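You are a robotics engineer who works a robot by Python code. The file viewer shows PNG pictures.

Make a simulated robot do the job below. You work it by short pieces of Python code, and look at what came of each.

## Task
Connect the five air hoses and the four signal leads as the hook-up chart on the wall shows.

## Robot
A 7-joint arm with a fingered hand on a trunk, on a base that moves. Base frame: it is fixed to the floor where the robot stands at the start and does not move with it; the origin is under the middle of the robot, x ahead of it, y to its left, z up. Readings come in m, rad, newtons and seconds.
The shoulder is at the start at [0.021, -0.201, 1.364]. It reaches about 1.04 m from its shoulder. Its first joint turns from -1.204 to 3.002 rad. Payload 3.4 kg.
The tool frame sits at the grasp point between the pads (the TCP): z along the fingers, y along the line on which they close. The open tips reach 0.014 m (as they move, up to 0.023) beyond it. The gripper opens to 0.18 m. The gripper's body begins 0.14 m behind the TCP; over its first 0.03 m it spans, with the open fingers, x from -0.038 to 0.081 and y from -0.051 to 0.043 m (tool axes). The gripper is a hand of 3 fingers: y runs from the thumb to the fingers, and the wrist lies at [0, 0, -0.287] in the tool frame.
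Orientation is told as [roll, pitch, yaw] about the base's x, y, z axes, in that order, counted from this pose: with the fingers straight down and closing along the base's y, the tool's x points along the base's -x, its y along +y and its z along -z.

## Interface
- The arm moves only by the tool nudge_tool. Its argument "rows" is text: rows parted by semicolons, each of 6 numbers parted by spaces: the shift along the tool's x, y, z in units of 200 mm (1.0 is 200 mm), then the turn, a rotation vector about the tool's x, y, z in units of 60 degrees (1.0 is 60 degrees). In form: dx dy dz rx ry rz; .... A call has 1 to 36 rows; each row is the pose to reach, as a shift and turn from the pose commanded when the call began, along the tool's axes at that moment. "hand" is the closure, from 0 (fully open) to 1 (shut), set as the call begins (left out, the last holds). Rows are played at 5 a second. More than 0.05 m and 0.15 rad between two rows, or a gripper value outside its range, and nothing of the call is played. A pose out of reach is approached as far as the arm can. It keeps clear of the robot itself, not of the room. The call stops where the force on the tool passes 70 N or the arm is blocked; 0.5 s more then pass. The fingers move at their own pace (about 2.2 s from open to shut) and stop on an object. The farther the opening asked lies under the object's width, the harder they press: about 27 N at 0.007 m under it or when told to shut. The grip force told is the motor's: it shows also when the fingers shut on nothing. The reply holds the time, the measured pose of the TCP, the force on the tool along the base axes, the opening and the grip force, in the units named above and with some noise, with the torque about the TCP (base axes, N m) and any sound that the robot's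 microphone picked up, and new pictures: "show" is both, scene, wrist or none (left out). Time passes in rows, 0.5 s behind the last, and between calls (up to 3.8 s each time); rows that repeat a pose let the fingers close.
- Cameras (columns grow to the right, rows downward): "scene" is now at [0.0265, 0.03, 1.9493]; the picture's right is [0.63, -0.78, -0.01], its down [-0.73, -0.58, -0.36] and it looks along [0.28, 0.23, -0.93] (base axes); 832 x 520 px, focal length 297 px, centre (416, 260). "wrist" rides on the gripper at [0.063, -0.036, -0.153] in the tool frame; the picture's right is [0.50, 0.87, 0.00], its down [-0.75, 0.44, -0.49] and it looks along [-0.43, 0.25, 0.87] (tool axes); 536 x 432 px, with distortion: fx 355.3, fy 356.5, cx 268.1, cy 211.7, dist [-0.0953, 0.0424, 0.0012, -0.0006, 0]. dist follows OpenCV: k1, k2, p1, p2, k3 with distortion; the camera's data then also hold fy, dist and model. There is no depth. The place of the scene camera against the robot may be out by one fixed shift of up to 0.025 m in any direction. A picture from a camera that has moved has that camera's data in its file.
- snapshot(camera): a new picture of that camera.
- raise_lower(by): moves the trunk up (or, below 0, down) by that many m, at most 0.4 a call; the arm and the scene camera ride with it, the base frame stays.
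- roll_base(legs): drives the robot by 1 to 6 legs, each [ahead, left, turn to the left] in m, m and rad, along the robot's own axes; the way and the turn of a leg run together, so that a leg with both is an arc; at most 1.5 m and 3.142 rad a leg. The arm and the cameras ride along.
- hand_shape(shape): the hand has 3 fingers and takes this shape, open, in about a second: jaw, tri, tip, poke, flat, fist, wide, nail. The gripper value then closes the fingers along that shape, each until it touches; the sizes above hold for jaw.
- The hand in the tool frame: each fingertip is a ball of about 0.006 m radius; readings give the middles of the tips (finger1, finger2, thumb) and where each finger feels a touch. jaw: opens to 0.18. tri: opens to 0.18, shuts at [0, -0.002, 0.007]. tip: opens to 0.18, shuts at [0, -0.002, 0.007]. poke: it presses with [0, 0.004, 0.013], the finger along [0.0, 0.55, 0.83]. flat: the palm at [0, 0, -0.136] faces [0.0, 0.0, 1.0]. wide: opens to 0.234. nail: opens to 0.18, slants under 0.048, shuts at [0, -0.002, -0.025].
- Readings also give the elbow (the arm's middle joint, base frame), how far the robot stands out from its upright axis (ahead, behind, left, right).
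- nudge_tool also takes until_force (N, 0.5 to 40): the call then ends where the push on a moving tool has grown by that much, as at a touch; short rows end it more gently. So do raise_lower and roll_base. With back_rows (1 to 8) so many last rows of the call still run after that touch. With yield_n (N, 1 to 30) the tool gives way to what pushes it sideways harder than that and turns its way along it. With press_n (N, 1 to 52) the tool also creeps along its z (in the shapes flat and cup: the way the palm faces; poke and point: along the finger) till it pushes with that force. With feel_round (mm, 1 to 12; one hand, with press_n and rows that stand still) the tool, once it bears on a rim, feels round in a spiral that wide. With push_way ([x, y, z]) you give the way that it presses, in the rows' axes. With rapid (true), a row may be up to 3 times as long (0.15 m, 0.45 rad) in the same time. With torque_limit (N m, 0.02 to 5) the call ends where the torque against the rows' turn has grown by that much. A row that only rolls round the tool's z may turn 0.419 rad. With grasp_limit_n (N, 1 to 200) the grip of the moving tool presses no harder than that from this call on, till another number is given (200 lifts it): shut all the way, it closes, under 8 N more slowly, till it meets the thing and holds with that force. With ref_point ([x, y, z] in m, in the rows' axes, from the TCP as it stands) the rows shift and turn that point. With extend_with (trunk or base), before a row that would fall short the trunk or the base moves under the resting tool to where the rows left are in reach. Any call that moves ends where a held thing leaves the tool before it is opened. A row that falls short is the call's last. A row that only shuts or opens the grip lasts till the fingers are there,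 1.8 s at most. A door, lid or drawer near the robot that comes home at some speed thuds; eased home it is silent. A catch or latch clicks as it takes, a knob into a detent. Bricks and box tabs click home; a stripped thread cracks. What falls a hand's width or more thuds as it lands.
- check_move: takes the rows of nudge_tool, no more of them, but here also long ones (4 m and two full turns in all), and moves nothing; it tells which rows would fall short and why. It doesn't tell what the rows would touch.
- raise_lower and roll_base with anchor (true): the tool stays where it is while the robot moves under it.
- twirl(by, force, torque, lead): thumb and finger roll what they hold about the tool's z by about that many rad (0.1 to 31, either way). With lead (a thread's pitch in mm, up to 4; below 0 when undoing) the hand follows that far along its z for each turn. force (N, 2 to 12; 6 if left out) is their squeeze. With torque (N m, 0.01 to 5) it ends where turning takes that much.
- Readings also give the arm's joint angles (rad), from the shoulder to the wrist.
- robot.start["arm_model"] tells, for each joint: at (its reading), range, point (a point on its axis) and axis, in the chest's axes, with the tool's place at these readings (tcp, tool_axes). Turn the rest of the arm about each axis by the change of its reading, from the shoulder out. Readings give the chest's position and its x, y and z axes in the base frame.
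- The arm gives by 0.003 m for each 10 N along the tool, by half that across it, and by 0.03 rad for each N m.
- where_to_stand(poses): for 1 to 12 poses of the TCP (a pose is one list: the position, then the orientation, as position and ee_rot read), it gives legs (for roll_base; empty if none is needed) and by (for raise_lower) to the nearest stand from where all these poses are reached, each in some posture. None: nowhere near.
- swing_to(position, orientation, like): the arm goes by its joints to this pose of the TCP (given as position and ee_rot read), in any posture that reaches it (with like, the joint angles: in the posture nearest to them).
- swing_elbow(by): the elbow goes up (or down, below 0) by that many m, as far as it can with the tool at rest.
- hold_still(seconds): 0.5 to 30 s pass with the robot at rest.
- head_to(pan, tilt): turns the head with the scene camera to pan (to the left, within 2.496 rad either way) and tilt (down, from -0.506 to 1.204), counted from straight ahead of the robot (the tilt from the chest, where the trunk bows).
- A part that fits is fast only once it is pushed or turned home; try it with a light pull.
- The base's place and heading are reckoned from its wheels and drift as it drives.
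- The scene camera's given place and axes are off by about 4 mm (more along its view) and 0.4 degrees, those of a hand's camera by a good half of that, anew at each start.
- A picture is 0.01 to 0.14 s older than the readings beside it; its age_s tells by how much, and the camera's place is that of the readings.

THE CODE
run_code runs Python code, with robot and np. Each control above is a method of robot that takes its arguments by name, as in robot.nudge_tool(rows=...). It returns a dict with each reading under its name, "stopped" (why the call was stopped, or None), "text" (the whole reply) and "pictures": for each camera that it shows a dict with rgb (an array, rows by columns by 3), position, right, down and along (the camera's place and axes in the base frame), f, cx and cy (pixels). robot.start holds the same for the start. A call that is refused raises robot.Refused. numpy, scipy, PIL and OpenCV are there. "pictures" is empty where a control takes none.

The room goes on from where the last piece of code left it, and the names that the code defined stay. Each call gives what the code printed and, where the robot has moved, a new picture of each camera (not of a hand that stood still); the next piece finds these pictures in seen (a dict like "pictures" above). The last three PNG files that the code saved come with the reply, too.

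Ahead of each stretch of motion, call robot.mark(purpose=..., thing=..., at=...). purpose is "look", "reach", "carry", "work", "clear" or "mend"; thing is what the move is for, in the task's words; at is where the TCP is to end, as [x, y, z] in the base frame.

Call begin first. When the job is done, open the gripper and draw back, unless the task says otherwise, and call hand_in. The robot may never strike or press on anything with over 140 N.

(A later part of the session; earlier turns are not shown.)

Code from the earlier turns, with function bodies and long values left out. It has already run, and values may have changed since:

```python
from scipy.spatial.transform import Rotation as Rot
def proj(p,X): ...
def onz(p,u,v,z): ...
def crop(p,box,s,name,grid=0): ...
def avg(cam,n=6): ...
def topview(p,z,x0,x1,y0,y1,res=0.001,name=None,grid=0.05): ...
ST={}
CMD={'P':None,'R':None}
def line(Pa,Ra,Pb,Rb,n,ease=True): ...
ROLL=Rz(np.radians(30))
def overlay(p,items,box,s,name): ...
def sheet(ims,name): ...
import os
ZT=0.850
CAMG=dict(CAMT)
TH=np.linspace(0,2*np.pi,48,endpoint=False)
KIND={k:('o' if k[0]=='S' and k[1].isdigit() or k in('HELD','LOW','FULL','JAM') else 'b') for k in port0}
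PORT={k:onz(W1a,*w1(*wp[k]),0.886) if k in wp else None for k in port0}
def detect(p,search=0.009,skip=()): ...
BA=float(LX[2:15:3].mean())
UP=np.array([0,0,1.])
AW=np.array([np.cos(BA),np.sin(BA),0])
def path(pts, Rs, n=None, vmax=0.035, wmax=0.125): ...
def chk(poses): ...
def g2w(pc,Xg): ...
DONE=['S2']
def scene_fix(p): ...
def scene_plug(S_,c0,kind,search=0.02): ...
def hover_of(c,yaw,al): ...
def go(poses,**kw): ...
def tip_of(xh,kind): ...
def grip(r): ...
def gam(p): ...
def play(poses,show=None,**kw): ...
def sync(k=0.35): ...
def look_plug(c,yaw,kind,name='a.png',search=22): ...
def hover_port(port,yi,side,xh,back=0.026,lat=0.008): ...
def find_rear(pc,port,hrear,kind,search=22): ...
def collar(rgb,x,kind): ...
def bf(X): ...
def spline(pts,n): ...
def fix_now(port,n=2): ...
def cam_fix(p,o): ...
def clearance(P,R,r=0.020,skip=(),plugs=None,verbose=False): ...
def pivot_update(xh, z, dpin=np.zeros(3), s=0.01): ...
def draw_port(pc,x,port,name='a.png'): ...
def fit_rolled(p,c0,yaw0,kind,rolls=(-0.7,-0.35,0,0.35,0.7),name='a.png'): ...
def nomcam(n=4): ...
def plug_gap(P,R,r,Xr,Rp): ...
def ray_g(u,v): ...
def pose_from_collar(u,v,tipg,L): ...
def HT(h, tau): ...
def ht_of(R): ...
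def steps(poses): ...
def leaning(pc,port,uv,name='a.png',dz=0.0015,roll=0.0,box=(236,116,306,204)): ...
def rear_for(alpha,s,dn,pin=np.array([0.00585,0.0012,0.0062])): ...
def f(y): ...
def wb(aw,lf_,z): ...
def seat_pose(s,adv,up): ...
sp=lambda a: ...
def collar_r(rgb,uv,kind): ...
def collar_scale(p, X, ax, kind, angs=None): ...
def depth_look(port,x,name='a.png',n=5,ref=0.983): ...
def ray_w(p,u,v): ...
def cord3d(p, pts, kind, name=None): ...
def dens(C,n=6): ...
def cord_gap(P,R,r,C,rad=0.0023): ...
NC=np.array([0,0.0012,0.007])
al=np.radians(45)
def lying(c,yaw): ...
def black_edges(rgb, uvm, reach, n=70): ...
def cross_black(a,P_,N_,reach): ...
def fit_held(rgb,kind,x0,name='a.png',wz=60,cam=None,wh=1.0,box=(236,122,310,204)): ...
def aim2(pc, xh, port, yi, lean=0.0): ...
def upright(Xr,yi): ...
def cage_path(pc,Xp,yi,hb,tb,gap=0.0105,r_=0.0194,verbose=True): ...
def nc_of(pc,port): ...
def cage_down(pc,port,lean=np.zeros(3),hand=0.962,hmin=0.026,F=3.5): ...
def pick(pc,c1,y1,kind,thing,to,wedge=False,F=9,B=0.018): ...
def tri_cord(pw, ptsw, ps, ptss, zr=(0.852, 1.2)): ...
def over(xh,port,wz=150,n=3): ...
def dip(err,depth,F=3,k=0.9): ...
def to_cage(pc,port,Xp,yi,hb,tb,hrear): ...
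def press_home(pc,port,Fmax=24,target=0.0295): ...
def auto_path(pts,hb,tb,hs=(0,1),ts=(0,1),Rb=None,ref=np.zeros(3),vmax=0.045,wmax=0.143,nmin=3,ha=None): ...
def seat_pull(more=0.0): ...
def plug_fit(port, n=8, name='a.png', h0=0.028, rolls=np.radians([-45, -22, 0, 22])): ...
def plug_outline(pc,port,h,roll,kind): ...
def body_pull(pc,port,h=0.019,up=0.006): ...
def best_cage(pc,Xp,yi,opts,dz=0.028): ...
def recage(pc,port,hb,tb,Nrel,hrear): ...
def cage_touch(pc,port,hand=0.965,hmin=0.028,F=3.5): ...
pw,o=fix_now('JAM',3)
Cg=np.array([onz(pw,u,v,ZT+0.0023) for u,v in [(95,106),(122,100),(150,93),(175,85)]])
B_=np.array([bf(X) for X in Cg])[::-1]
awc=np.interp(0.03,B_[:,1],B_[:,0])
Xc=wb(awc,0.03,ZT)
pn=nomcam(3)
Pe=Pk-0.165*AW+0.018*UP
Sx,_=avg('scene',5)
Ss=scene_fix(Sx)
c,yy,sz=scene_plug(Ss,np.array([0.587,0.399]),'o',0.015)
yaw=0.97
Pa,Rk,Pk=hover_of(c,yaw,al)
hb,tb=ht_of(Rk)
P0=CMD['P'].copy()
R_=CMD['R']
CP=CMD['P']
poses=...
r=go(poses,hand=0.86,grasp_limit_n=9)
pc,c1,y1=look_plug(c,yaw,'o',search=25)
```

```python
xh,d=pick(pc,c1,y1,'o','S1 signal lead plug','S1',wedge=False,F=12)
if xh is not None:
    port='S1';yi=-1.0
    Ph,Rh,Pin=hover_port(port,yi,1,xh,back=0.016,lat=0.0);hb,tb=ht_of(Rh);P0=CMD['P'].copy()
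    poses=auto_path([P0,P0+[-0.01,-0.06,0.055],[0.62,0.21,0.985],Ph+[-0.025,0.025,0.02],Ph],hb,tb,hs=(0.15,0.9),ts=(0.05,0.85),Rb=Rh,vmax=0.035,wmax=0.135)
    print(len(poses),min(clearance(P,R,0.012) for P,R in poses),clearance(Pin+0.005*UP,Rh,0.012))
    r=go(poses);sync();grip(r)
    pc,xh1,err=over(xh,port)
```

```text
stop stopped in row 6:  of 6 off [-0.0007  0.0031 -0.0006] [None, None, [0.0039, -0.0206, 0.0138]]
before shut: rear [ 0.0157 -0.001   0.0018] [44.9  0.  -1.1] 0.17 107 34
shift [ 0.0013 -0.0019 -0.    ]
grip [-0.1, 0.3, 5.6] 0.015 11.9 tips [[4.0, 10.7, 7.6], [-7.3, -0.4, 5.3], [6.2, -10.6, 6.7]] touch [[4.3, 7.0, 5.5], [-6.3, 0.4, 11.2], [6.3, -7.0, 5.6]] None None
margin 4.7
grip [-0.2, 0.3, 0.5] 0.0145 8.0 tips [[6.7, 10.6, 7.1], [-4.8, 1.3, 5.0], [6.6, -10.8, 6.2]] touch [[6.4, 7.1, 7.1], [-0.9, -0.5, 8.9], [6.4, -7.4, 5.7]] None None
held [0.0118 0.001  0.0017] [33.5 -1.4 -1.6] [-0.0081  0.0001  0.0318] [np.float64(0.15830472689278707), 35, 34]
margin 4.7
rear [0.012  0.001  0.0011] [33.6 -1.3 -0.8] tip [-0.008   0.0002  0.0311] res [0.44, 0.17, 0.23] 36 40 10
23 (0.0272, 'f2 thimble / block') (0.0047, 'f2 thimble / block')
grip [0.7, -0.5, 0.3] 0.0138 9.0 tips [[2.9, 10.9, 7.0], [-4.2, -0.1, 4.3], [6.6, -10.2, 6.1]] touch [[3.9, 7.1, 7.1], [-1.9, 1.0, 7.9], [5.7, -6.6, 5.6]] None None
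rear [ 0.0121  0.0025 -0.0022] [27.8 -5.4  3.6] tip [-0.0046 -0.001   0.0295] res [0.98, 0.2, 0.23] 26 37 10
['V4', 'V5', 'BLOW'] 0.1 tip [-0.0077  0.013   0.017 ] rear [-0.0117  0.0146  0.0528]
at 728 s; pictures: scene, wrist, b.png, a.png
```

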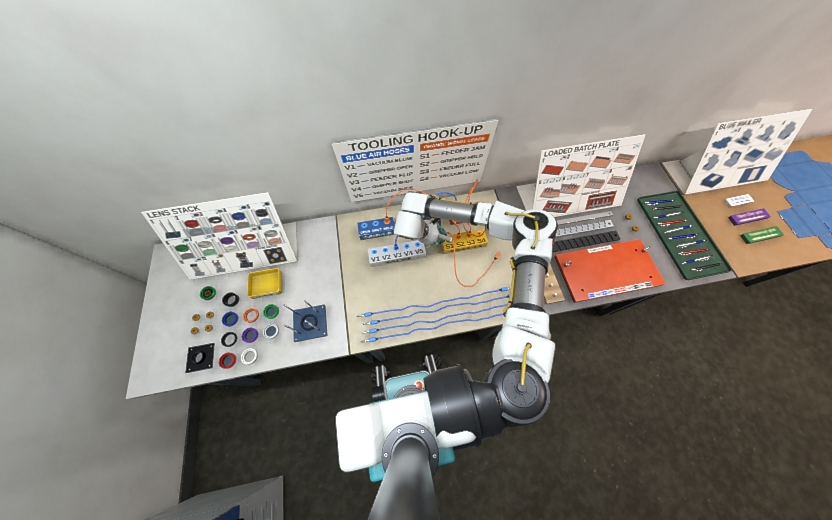

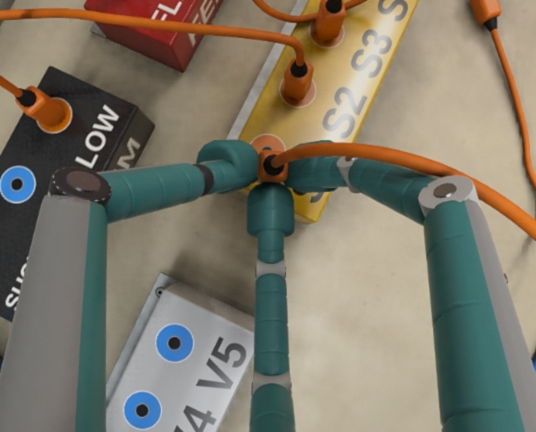

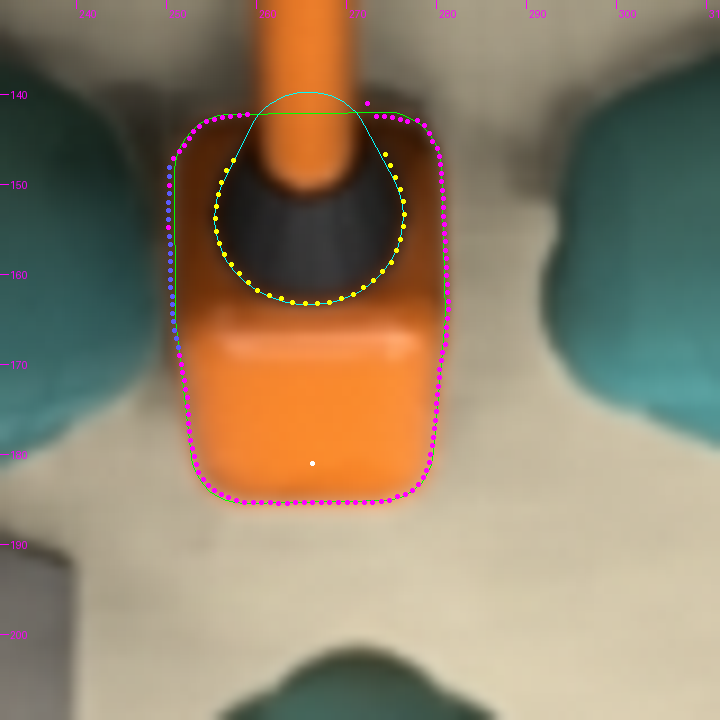

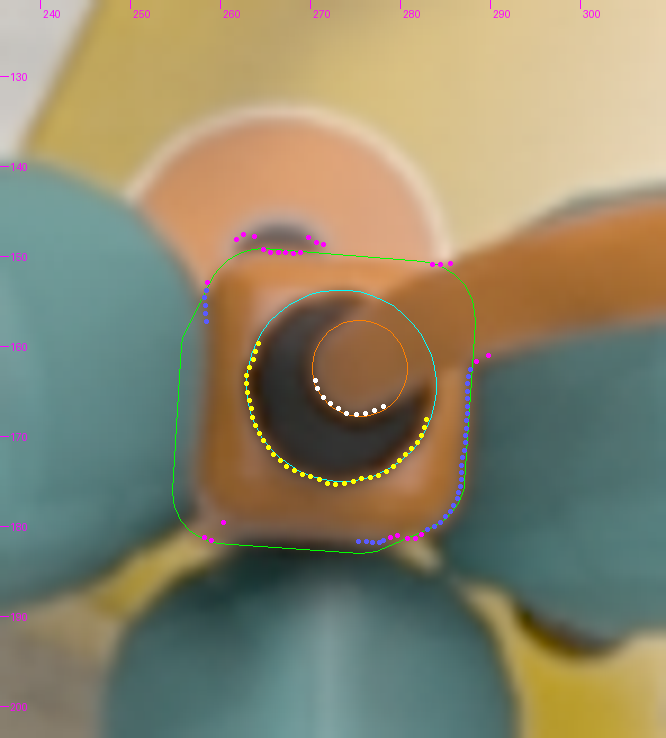

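```python
xh=xh1.copy();xh[4]=np.radians(-4)
def insert(pc,xh,port,yi,depth,F=4,lean=0.0):
    Pm,Rm=aim2(pc,xh,port,yi,lean);P0=CMD['P'].copy()
    r=go(path([P0,Pm+0.016*UP,Pm+0.005*UP],[CMD['R'],Rm],n=max(4,int(Rot.from_matrix(Rm@CMD['R'].T).magnitude()/0.07)+1)));grip(r)
    Wa,_=avg('wrist',3);z=collar(Wa['rgb'],xh,KIND[port]);x=fit_held(Wa['rgb'],KIND[port],xh,'a.png',wz=600)
    if np.abs(z).max()<1.0 or np.abs(x[3:5]-xh[3:5]).max()>0.07: x=pivot_update(xh,z,s=0.014)
    o=detect(Wa,skip=DONE+[port]);pc,xx,ee=cam_fix(Wa,o);err=g2w(pc,tip_of(x,KIND[port]))-PORT[port];print(list(o),'collar',z.round(1),'err',err)
    if np.hypot(*err[:2])>0.005 or np.abs(z).max()>4: print('not lowered');return pc,x,None
    r=dip(err,depth,F=F);pc,o=fix_now(port,3);z=collar(pc['rgb'],x,KIND[port]);print('collar',z.round(1));draw_port(pc,x,port,'b.png')
    return pc,x,r
pc,xh,r=insert(pc,xh,port,yi,0.014)
```

```text
grip [0.8, 0.2, -1.0] 0.0138 8.7 tips [[3.4, 10.9, 6.5], [-4.2, -0.1, 4.3], [6.6, -10.2, 6.1]] touch [[4.5, 7.7, 7.0], [-0.6, -0.4, 7.3], [6.1, -7.6, 5.7]] None None
rear [ 0.0111  0.0025 -0.0001] [27.  -2.   3.7] tip [-0.0052  0.0012  0.032 ] res [0.56, 0.17, 1.13] 47 36 10
['V5'] collar [0.4 0.4] err [0.0003 0.0002 0.0063]
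grip [-1.2, 0.3, -0.7] 0.0134 12.3 tips [[3.4, 10.9, 6.5], [-4.1, 0.4, 4.2], [5.6, -9.3, 5.4]] touch [[2.7, 7.2, 6.8], [-0.4, 1.3, 9.2], [6.1, -5.7, 5.5]] stopped in row 6: the force on the tool changed by as much as was asked; the commanded pose now lies on the row's line, as far along as the tool got None
depth 0.0036 lat [-0.0013  0.0009]
collar [ 0.3 -0.7]
[ 0.0119  0.0027 -0.0022] [27.  -4.8  3.6] tip [ 0.0001  0.0003 -0.0051]
at 731 s; pictures: scene, wrist, a.png, b.png
```

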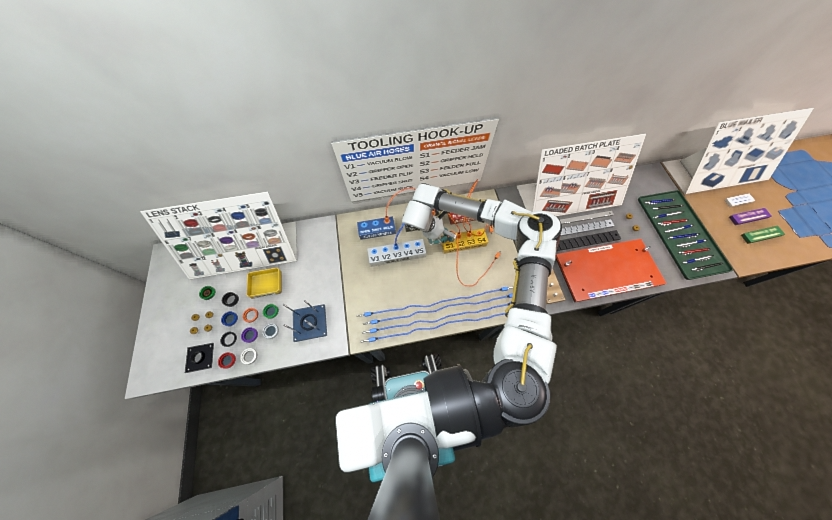

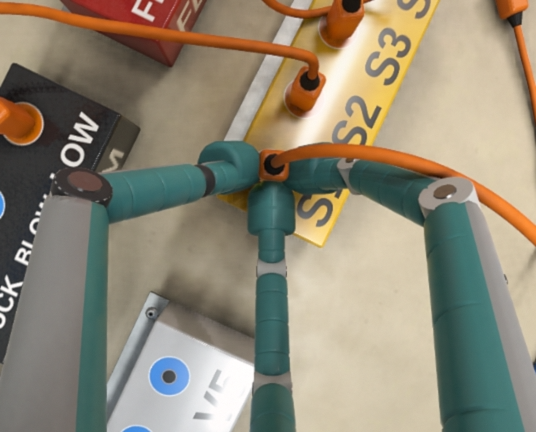

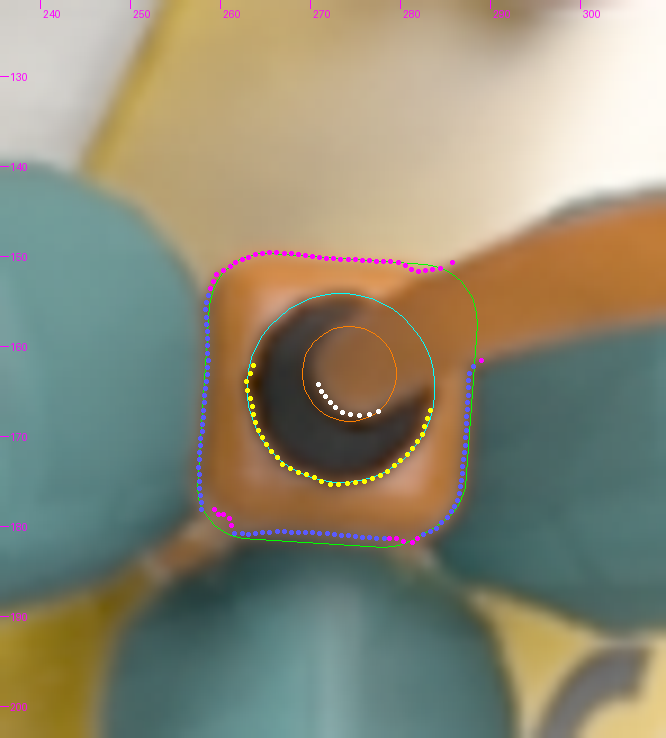

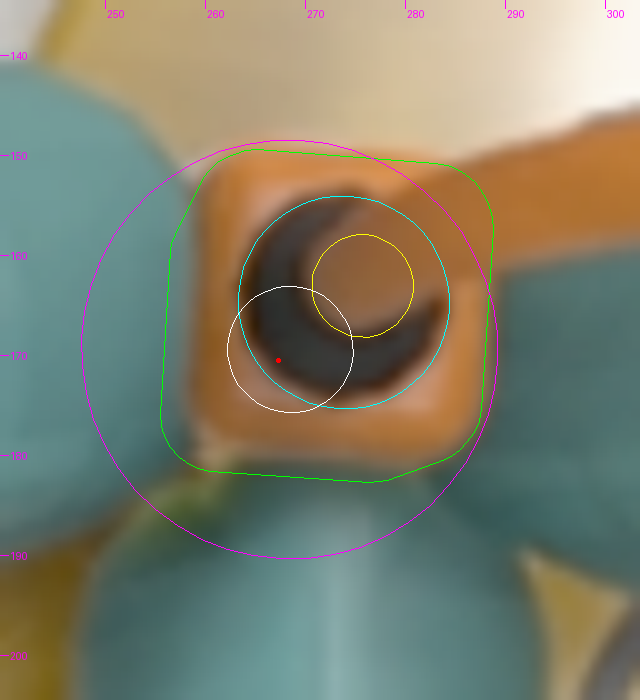

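```python
Xp=PORT[port]+np.array([-0.002,-0.001,0.030])
hb,tb=best_cage(pc,Xp,yi,[(-1.4,3),(-1.3,5)])
pc,lean=to_cage(pc,port,Xp,yi,hb,tb,0.031)
```

```text
cage -1.4 3
7 every row is in reach [-0.0023, -0.0012, 0.0012, 0.0034, 0.0057, 0.0076, 0.0082] (0.0039, 'f2 thimble / block')
grip [0.8, 0.7, 0.1] 0.0256 0.2 tips [[10.1, 17.1, 7.2], [-19.6, 0.7, 6.3], [9.5, -16.5, 7.3]] touch [] None None
['SHUT'] lean [-0.0062 -0.0118  0.    ] NC [-0.0022  0.0008  0.0419]
at 734 s; pictures: scene, wrist, a.png
```

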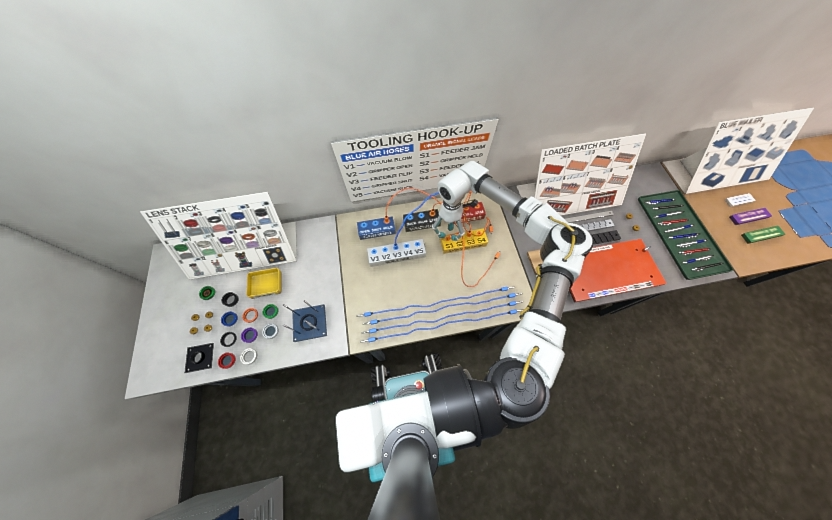

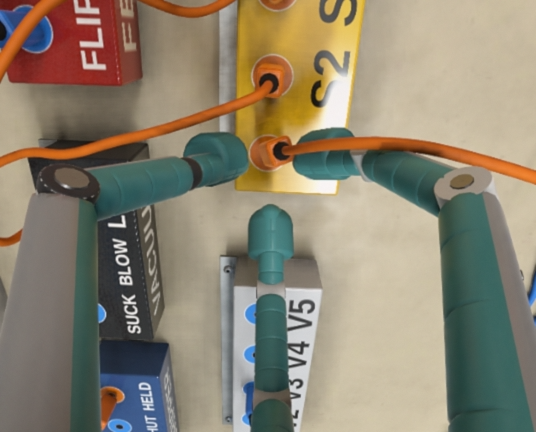

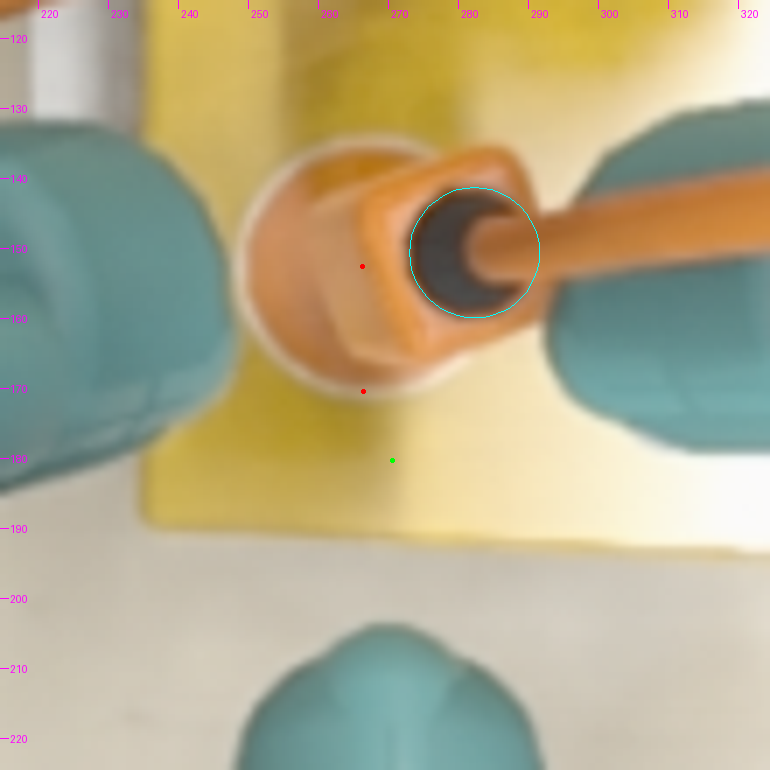

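```python
def catch(pc,port,lean,hn=0.0395,k=1.05,hand=0.96):
    e=nc_of(pc,port);R_=CMD['R'];O=CMD['P']-e;P1=O+np.r_[k*lean[:2],hn]
    if np.linalg.norm(P1-CMD['P'])>0.002: play([(0.5*(CMD['P']+P1),R_),(P1,R_)])
    r=play([(P1,R_)]*2,hand=hand,grasp_limit_n=5);grip(r);a=crop(gam(avg('wrist',1)[0]),(215,115,325,225),5,'t.png',10)
    P2=O+np.r_[-0.06*lean[:2],hn+0.001]
    r=play(line(P1,R_,P2,R_,3));grip(r)
    pc,o=fix_now(port,3);b=overlay(gam(pc),[('pts',proj(pc,PORT[port]+np.outer([0,0.031],UP)),(255,0,0))],(215,115,325,225),5,'t.png');sheet([a,b],'c.png');os.remove('t.png');print(list(o),nc_of(pc,port));return pc
pc=catch(pc,port,lean)
```

```text
grip [-0.1, -0.9, -0.1] 0.0092 4.9 tips [[4.0, 7.1, 5.6], [-5.0, -0.3, 5.3], [4.3, -6.8, 5.8]] touch [None, None, [1.0, -2.8, 8.4]] None None
grip [0.5, -0.3, 3.4] 0.0059 1.2 tips [[3.9, 6.7, 7.0], [-6.3, 0.3, 6.1], [4.1, -7.3, 7.2]] touch [[1.1, 3.4, 9.9], None, [1.4, -2.8, 8.8]] None None
['SHUT'] [ 0.0004 -0.0005  0.0409]
at 737 s; pictures: scene, wrist, c.png
```

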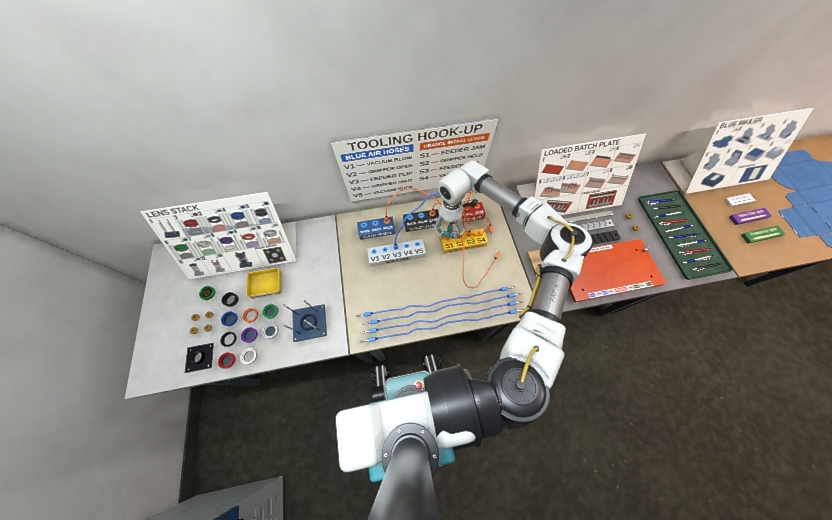

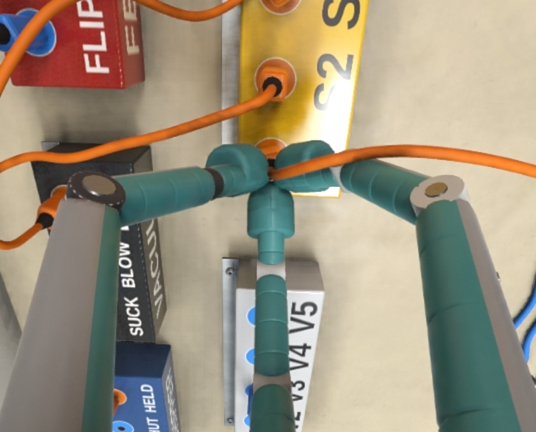

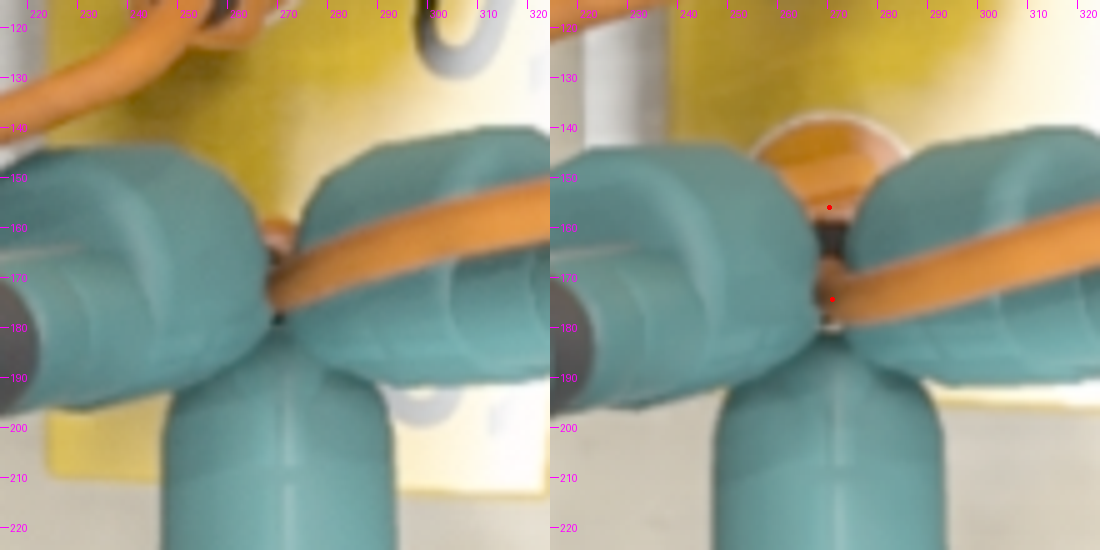

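```python
h0,_=ht_of(CMD['R']);hd=np.array([np.cos(h0),np.sin(h0),0]);P1=CMD['P']-0.0028*hd;R_=CMD['R']
r=play([(P1+0.001*UP,R_),(P1-0.002*UP,R_),(P1-0.005*UP,R_)],hand=0.965,grasp_limit_n=8);grip(r)
pc,o=fix_now(port,3);overlay(gam(pc),[('pts',proj(pc,PORT[port]+np.outer([0,0.031],UP)),(255,0,0))],(235,125,305,205),9,'a.png');print(list(o),nc_of(pc,port))
```

```text
grip [-0.6, 0.0, 4.7] 0.0049 0.4 tips [[4.3, 8.3, 7.0], [-7.7, 0.2, 7.1], [4.1, -7.3, 7.2]] touch [[3.1, 7.8, 12.0], None, [6.2, -2.0, 8.7]] None None
[] [-0.0004  0.0011  0.0383]
at 738 s; pictures: scene, wrist, a.png
```

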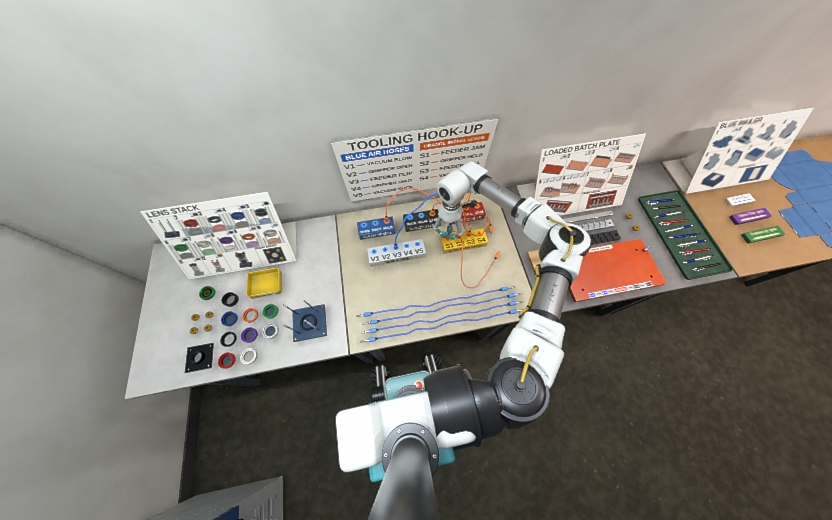

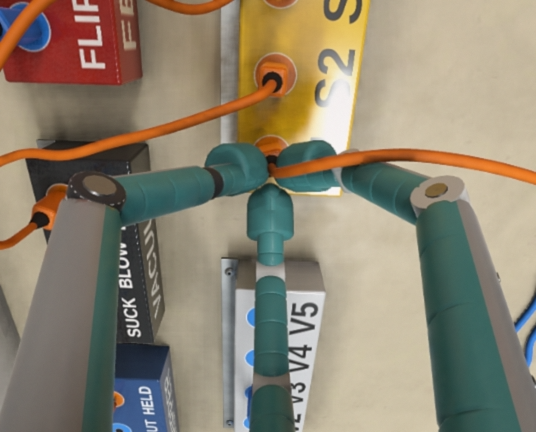

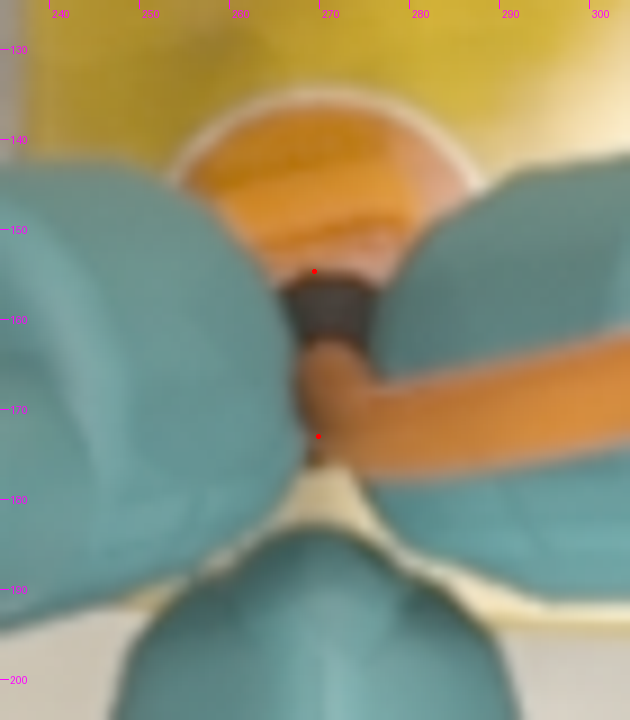

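```python
pc,o=fix_now(port,2);e=nc_of(pc,port);O=CMD['P']-e
O[2]=ST['P'][2]-e[2]
P1=O+np.array([-0.007,-0.015,0.039])
robot.mark(purpose='mend',thing='signal lead plug in S1',at=P1.tolist())
r=play([(np.r_[CMD['P'][:2],P1[2]+0.001],R_),(0.5*(CMD['P']+P1)+0.002*UP,R_),(P1,R_)],hand=0.88);grip(r)
def see_lean(port,hrear=0.030):
    pc,o=fix_now(port,3);lean,cpx,rad=find_rear(pc,port,hrear,KIND[port],40);print(list(o),'lean',lean,'NC',nc_of(pc,port))
    overlay(gam(pc),[('hull',cpx+np.c_[np.cos(TH),np.sin(TH)]*rad,(0,255,255)),('pts',proj(pc,PORT[port]+np.outer([0,hrear],UP)),(255,0,0)),('pts',proj(CAMG,NC),(0,255,0))],(215,115,325,225),7,'a.png');return pc,lean
pc,lean=see_lean(port)
```

```text
grip [-0.1, -0.4, 0.4] 0.0227 0.0 tips [[8.6, 15.6, 7.6], [-16.2, 0.3, 6.6], [8.7, -15.1, 7.0]] touch [] None None
['V4', 'V5'] lean [-0.0082 -0.0166  0.    ] NC [-0.007  -0.0145  0.0369]
at 740 s; pictures: scene, wrist, a.png
```

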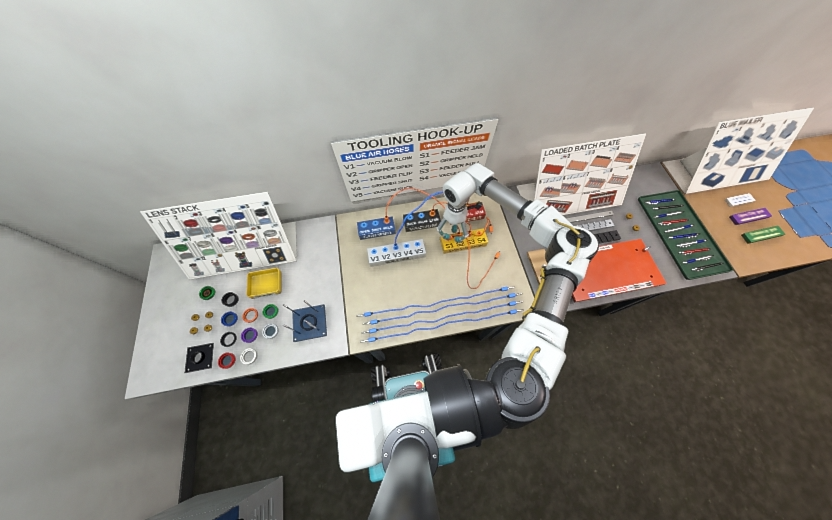

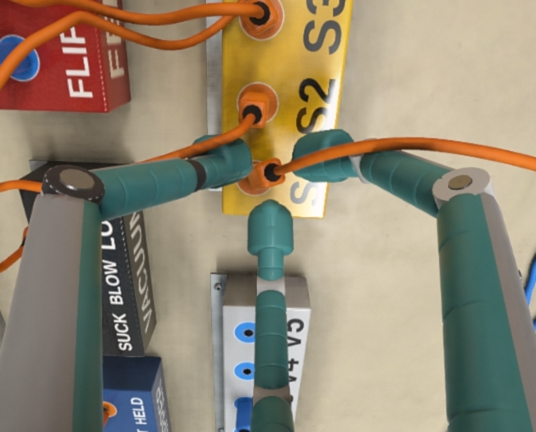

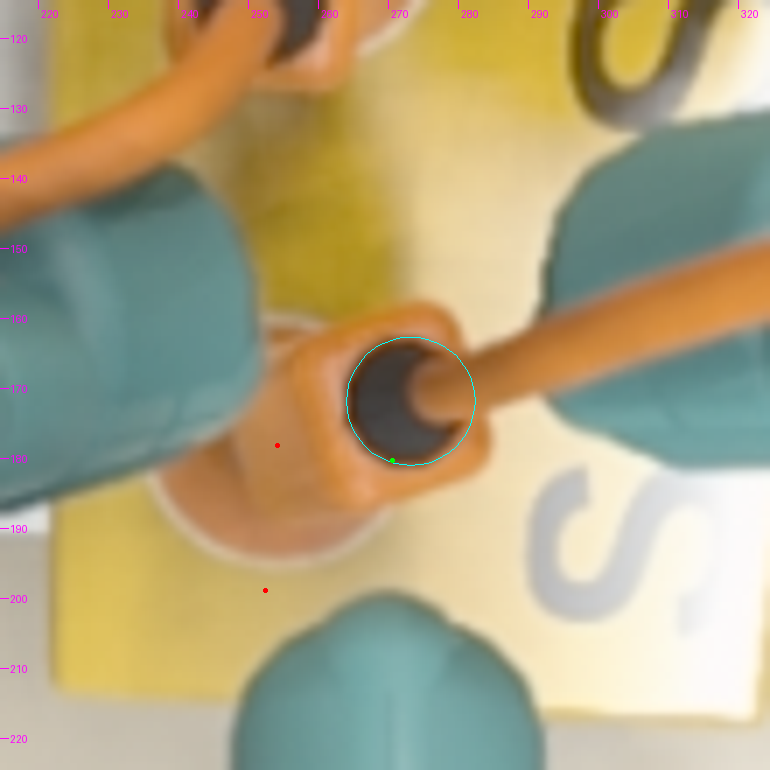

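```python
e=nc_of(pc,port);O=CMD['P']-e;G=CMD['R']@ROLL.T
P1=CMD['P']+G[:,0]*0.0062+G[:,1]*0.0032;P1[2]=CMD['P'][2]-0.0003
r=play([(P1,R_)]);r=play([(P1,R_)]*2,hand=0.965,grasp_limit_n=5);grip(r)
pc,o=fix_now(port,2);a=crop(gam(pc),(225,125,315,215),6,'t.png',10);e1=nc_of(pc,port);print(e1)
P2=O+np.array([0.0,0.001,0.0415])
r=play([(P1+(P2-P1)*np.array([s,s,min(1,1.35*s)]),R_) for s in (0.25,0.55,0.85,1)]);grip(r)
pc,o=fix_now(port,3);b=overlay(gam(pc),[('pts',proj(pc,PORT[port]+np.outer([0,0.031],UP)),(255,0,0))],(225,125,315,215),6,'t.png');sheet([a,b],'a.png');os.remove('t.png');print(list(o),nc_of(pc,port))
```

```text
grip [0.0, -0.2, -0.1] 0.0074 2.9 tips [[4.4, 8.3, 6.7], [-6.5, -0.4, 6.5], [3.6, -7.6, 7.2]] touch [] None None
[-0.0089 -0.0211  0.037 ]
grip [-0.1, -0.2, 0.9] 0.0057 1.4 tips [[2.6, 8.2, 7.1], [-6.5, -0.4, 6.5], [3.6, -6.8, 6.6]] touch [] None None
['SHUT'] [0.0009 0.0009 0.0434]
at 744 s; pictures: scene, wrist, a.png
```

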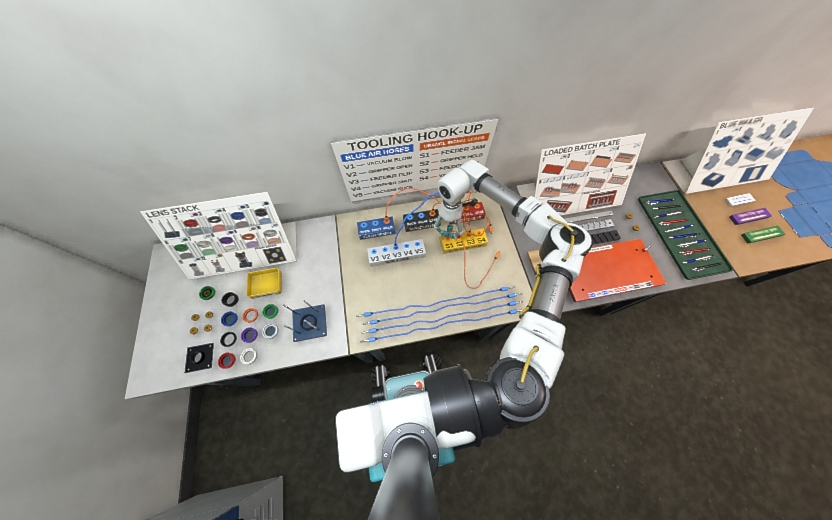

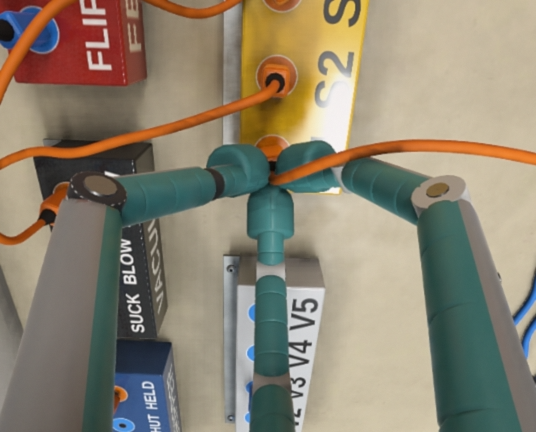

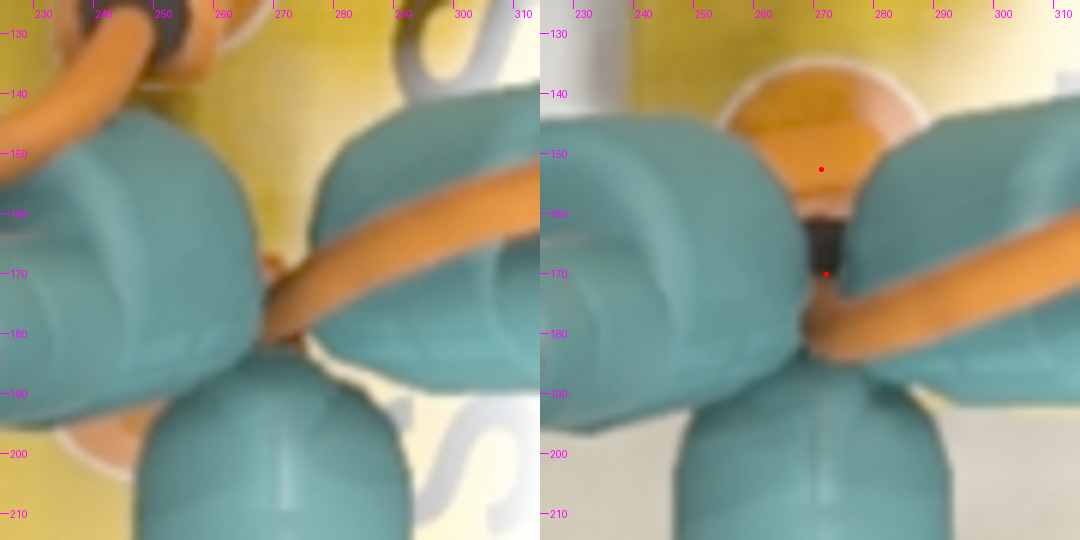

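```python
robot.mark(purpose='work',thing='press the plug home in S1',at=(CMD['P']-0.013*UP).tolist())
e=nc_of(pc,port);R_=CMD['R'];P1=CMD['P'].copy()
r=play([(P1-h*UP,R_) for h in np.arange(0.002,0.0145,0.003)],until_force=3.5,hand=0.968,grasp_limit_n=8);grip(r)
if r['stopped']: CMD['P'],CMD['R']=np.r_[P1[:2],ST['P'][2]],R_
pc,o=fix_now(port,3);print(list(o),'NC',nc_of(pc,port));overlay(gam(pc),[('pts',proj(pc,PORT[port]+np.outer([0,0.031],UP)),(255,0,0))],(235,125,305,205),8,'a.png')
if 0.030<nc_of(pc,port)[2]<0.0405: r=press_home(pc,port,Fmax=19)
```

```text
grip [0.0, -0.2, 0.0] 0.0052 0.7 tips [[3.9, 8.7, 6.8], [-9.7, -0.2, 7.1], [2.9, -7.2, 7.5]] touch [[2.5, 4.6, 8.7], None, [1.8, -1.3, 8.7]] stopped in row 5: the force on the tool changed by as much as was asked; the commanded pose now lies on the row's line, as far along as the tool got None
[] NC [0.0002 0.0009 0.0374]
0.009 NC [-0.2  1.9 35.3] [0.8, -1.2, 11.7] None None
0.015 NC [ 1.5  0.8 30.9] [-0.3, -1.5, 14.1] snap None
grip [-0.3, -1.5, 14.1] 0.0062 0.9 tips [[3.9, 8.7, 6.8], [-9.7, -0.2, 7.1], [3.4, -5.7, 6.6]] touch [[5.1, 6.3, 13.2], None, [5.3, -5.4, 13.3]] None snap
[] NC [0.002  0.0013 0.0297]
at 747 s; pictures: scene, wrist, a.png, b.png
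```

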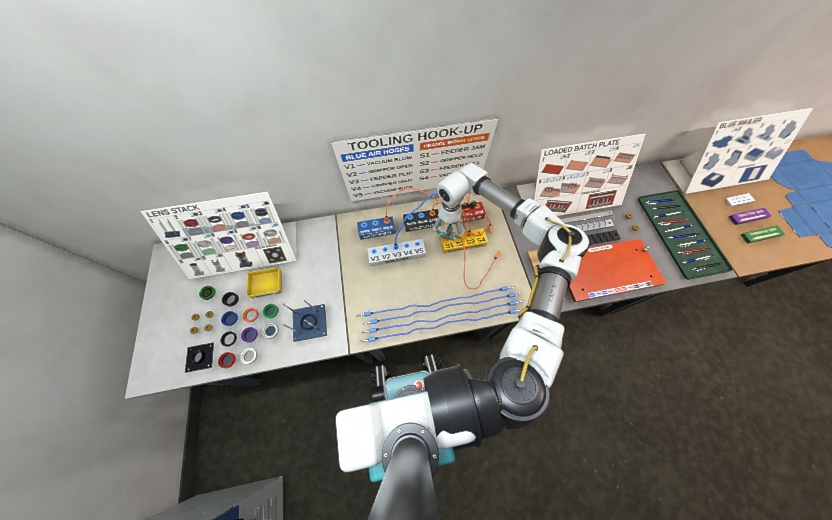

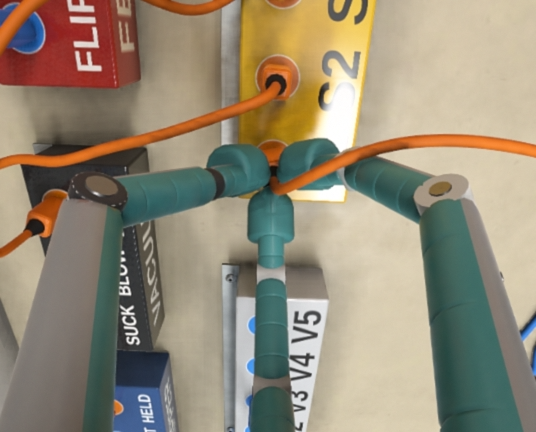

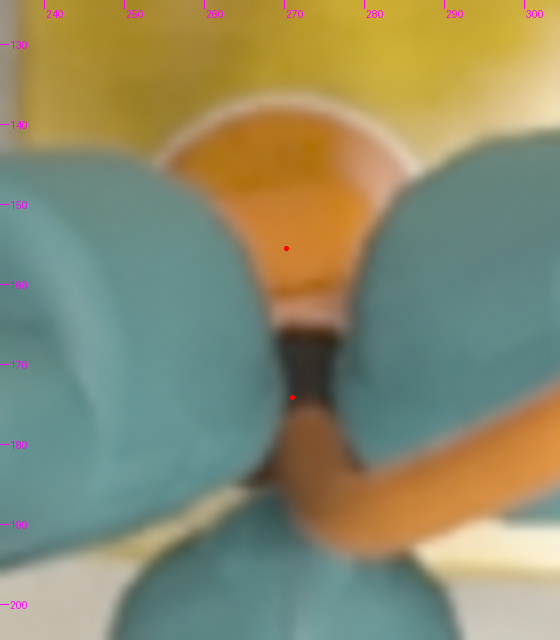

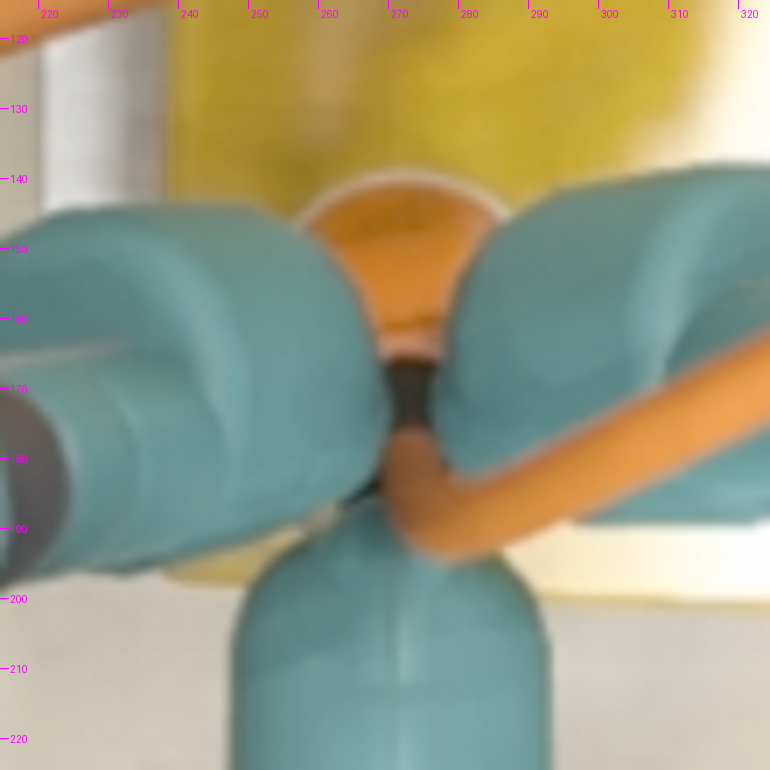

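```python
DONE.append('S1')
Sx,_=avg('scene',6);Ss=scene_fix(Sx);topview(Ss,0.857,0.44,0.84,-0.18,0.22,res=0.0005,name='a.png',grid=0.05)
c=onz(Ss,498,255,0.857);c,yy,sz=scene_plug(Ss,c,'o',0.015);print(c,yy,sz,bf(c))
print([(j['range']) for j in robot.start['arm_model']['joints']] if 'joints' in robot.start['arm_model'] else robot.start['arm_model'],ST['q'])
yaw=yy
Pa,Rk,Pk=hover_of(c,yaw,al);hb,tb=ht_of(Rk)
P0=np.r_[CMD['P'][:2],ST['P'][2]+0.002];R_=CMD['R'];h0,t0=ht_of(R_);hd=np.array([np.cos(h0),np.sin(h0),0]);CP=CMD['P'];CMD['P']=P0
for hb_ in (hb%(2*np.pi),hb%(2*np.pi)-2*np.pi):
    poses=auto_path([P0,P0-0.018*hd+0.02*UP,P0-0.03*hd+0.07*UP+[-0.03,0,0],[0.60,0.08,1.04],Pa+[-0.035,0.02,0.05],Pa],hb_,tb,hs=(0.17,0.95),ts=(0.5,1),Rb=Rk,ha=h0)
    sub=poses[::2]+[(Pk,Rk)];CMD['P']=CP;print(hb_,len(poses),chk(sub)[:400]);CMD['P']=P0
CMD['P']=CP
```

```text
[ 0.6465 -0.081   0.857 ] 0.9182029414978476 [0.0105 0.0194] [-0.225  -0.2237  0.857 ]
{'at': [-0.34016, 1.8017, 0.42412, 2.12058, -1.35176, 1.52088, 2.20313], 'range': [[-1.15192, 2.96706], [-0.40143, 2.56563], [-2.56563, 2.56563], [0.03491, 2.51327], [-2.86234, 2.86234], [-2.00713, 2.00713], [-3.00197, 3.00197]], 'point': [[0.0179, -0.1183, 0.0013], [0.0179, -0.1933, 0.0017], [0.0267, -0.3055, 0.0272], [0.079, -0.5643, 0.0893], [0.1895, -0.5224, 0.0907], [0.3452, -0.3267, 0.0773], [0.3454, -0.3272, 0.0224]], 'axis': [[0.0, -1.0, 0.0057], [-0.9432, 0.0019, 0.3322], [0.076, -0.9722, 0.2214], [-0.0934, 0.2141, 0.9723], [0.8067, 0.5887, -0.0521], [-0.5899, 0.8074, -0.011], [0.0047, -0.0101, -0.9999]], 'slides': [False, False, False, False, False, False, False], 'tcp': [0.3465, -0.3296, -0.2098], 'tool_axes': [[-1.0, 0.0014, -0.0047], [0.0014, 0.9999, -0.0101], [0.0047, -0.0101, -0.9999]]} [ 1.347  0.791 -1.555  1.295 -1.742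  1.414  1.004]
4.059795595087641 66 would fall short: row 21, 22, 23 (row 21: joint 6, 7 at its end (1 is at the shoulder); short by 0.002 m and 0.82 rad; another posture of the arm reaches the last pose; with extend_with the robot looks for a place from which the rows are in reach)
-2.2233897120919455 18 every row is in reach
at 747 s; pictures: scene, wrist, a.png
```

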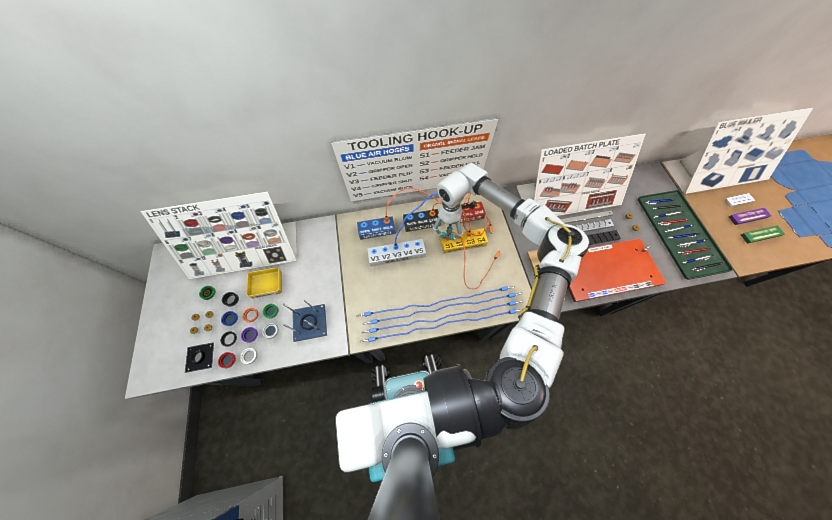

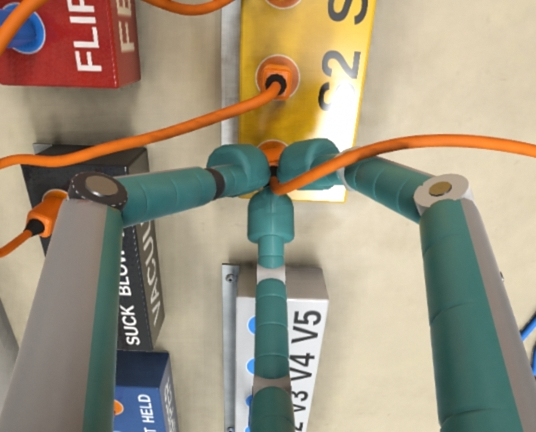

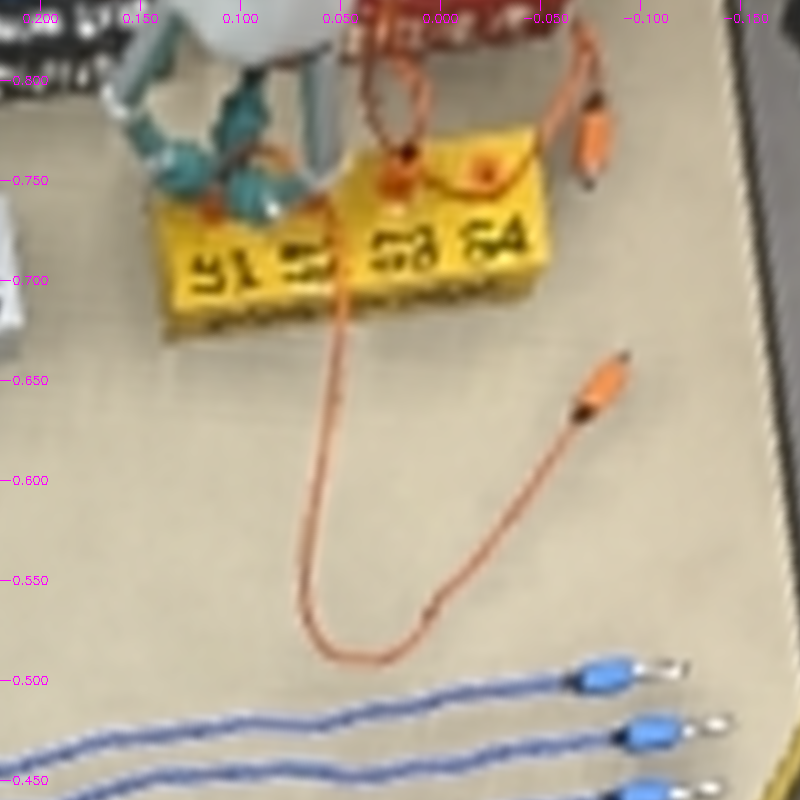

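```python
yaw=yy-np.pi/2
Pa,Rk,Pk=hover_of(c,yaw,al);hb,tb=ht_of(Rk);CP=CMD['P'];CMD['P']=P0
for hb_ in (hb%(2*np.pi),hb%(2*np.pi)-2*np.pi):
    poses=auto_path([P0,P0-0.018*hd+0.02*UP,P0-0.03*hd+0.07*UP+[-0.03,0,0],[0.60,0.08,1.04],Pa+[-0.035,0.02,0.05],Pa],hb_,tb,hs=(0.17,0.95),ts=(0.5,1),Rb=Rk,ha=h0)
    sub=poses[1::2]+[(Pk,Rk)];CMD['P']=CP;print(hb_,len(poses),chk(sub)[:400]);CMD['P']=P0
CMD['P']=CP
```

```text
2.488999268292744 48 would fall short: row 19, 20, 21, 22, 23, 24, 25 (row 19: joint 5, 6, 7 at its end (1 is at the shoulder); short by 0.001 m and 0.454 rad; another posture of the arm reaches the last pose; with extend_with the robot looks for a place from which the rows are in reach)
-3.794186038886842 31 would fall short: row 15, 16 (row 15: joint 5, 7 at its end (1 is at the shoulder); short by 0.016 m and 0.122 rad; another posture of the arm reaches the last pose; with extend_with the robot looks for a place from which the rows are in reach)
at 747 s; pictures: scene, wrist
```

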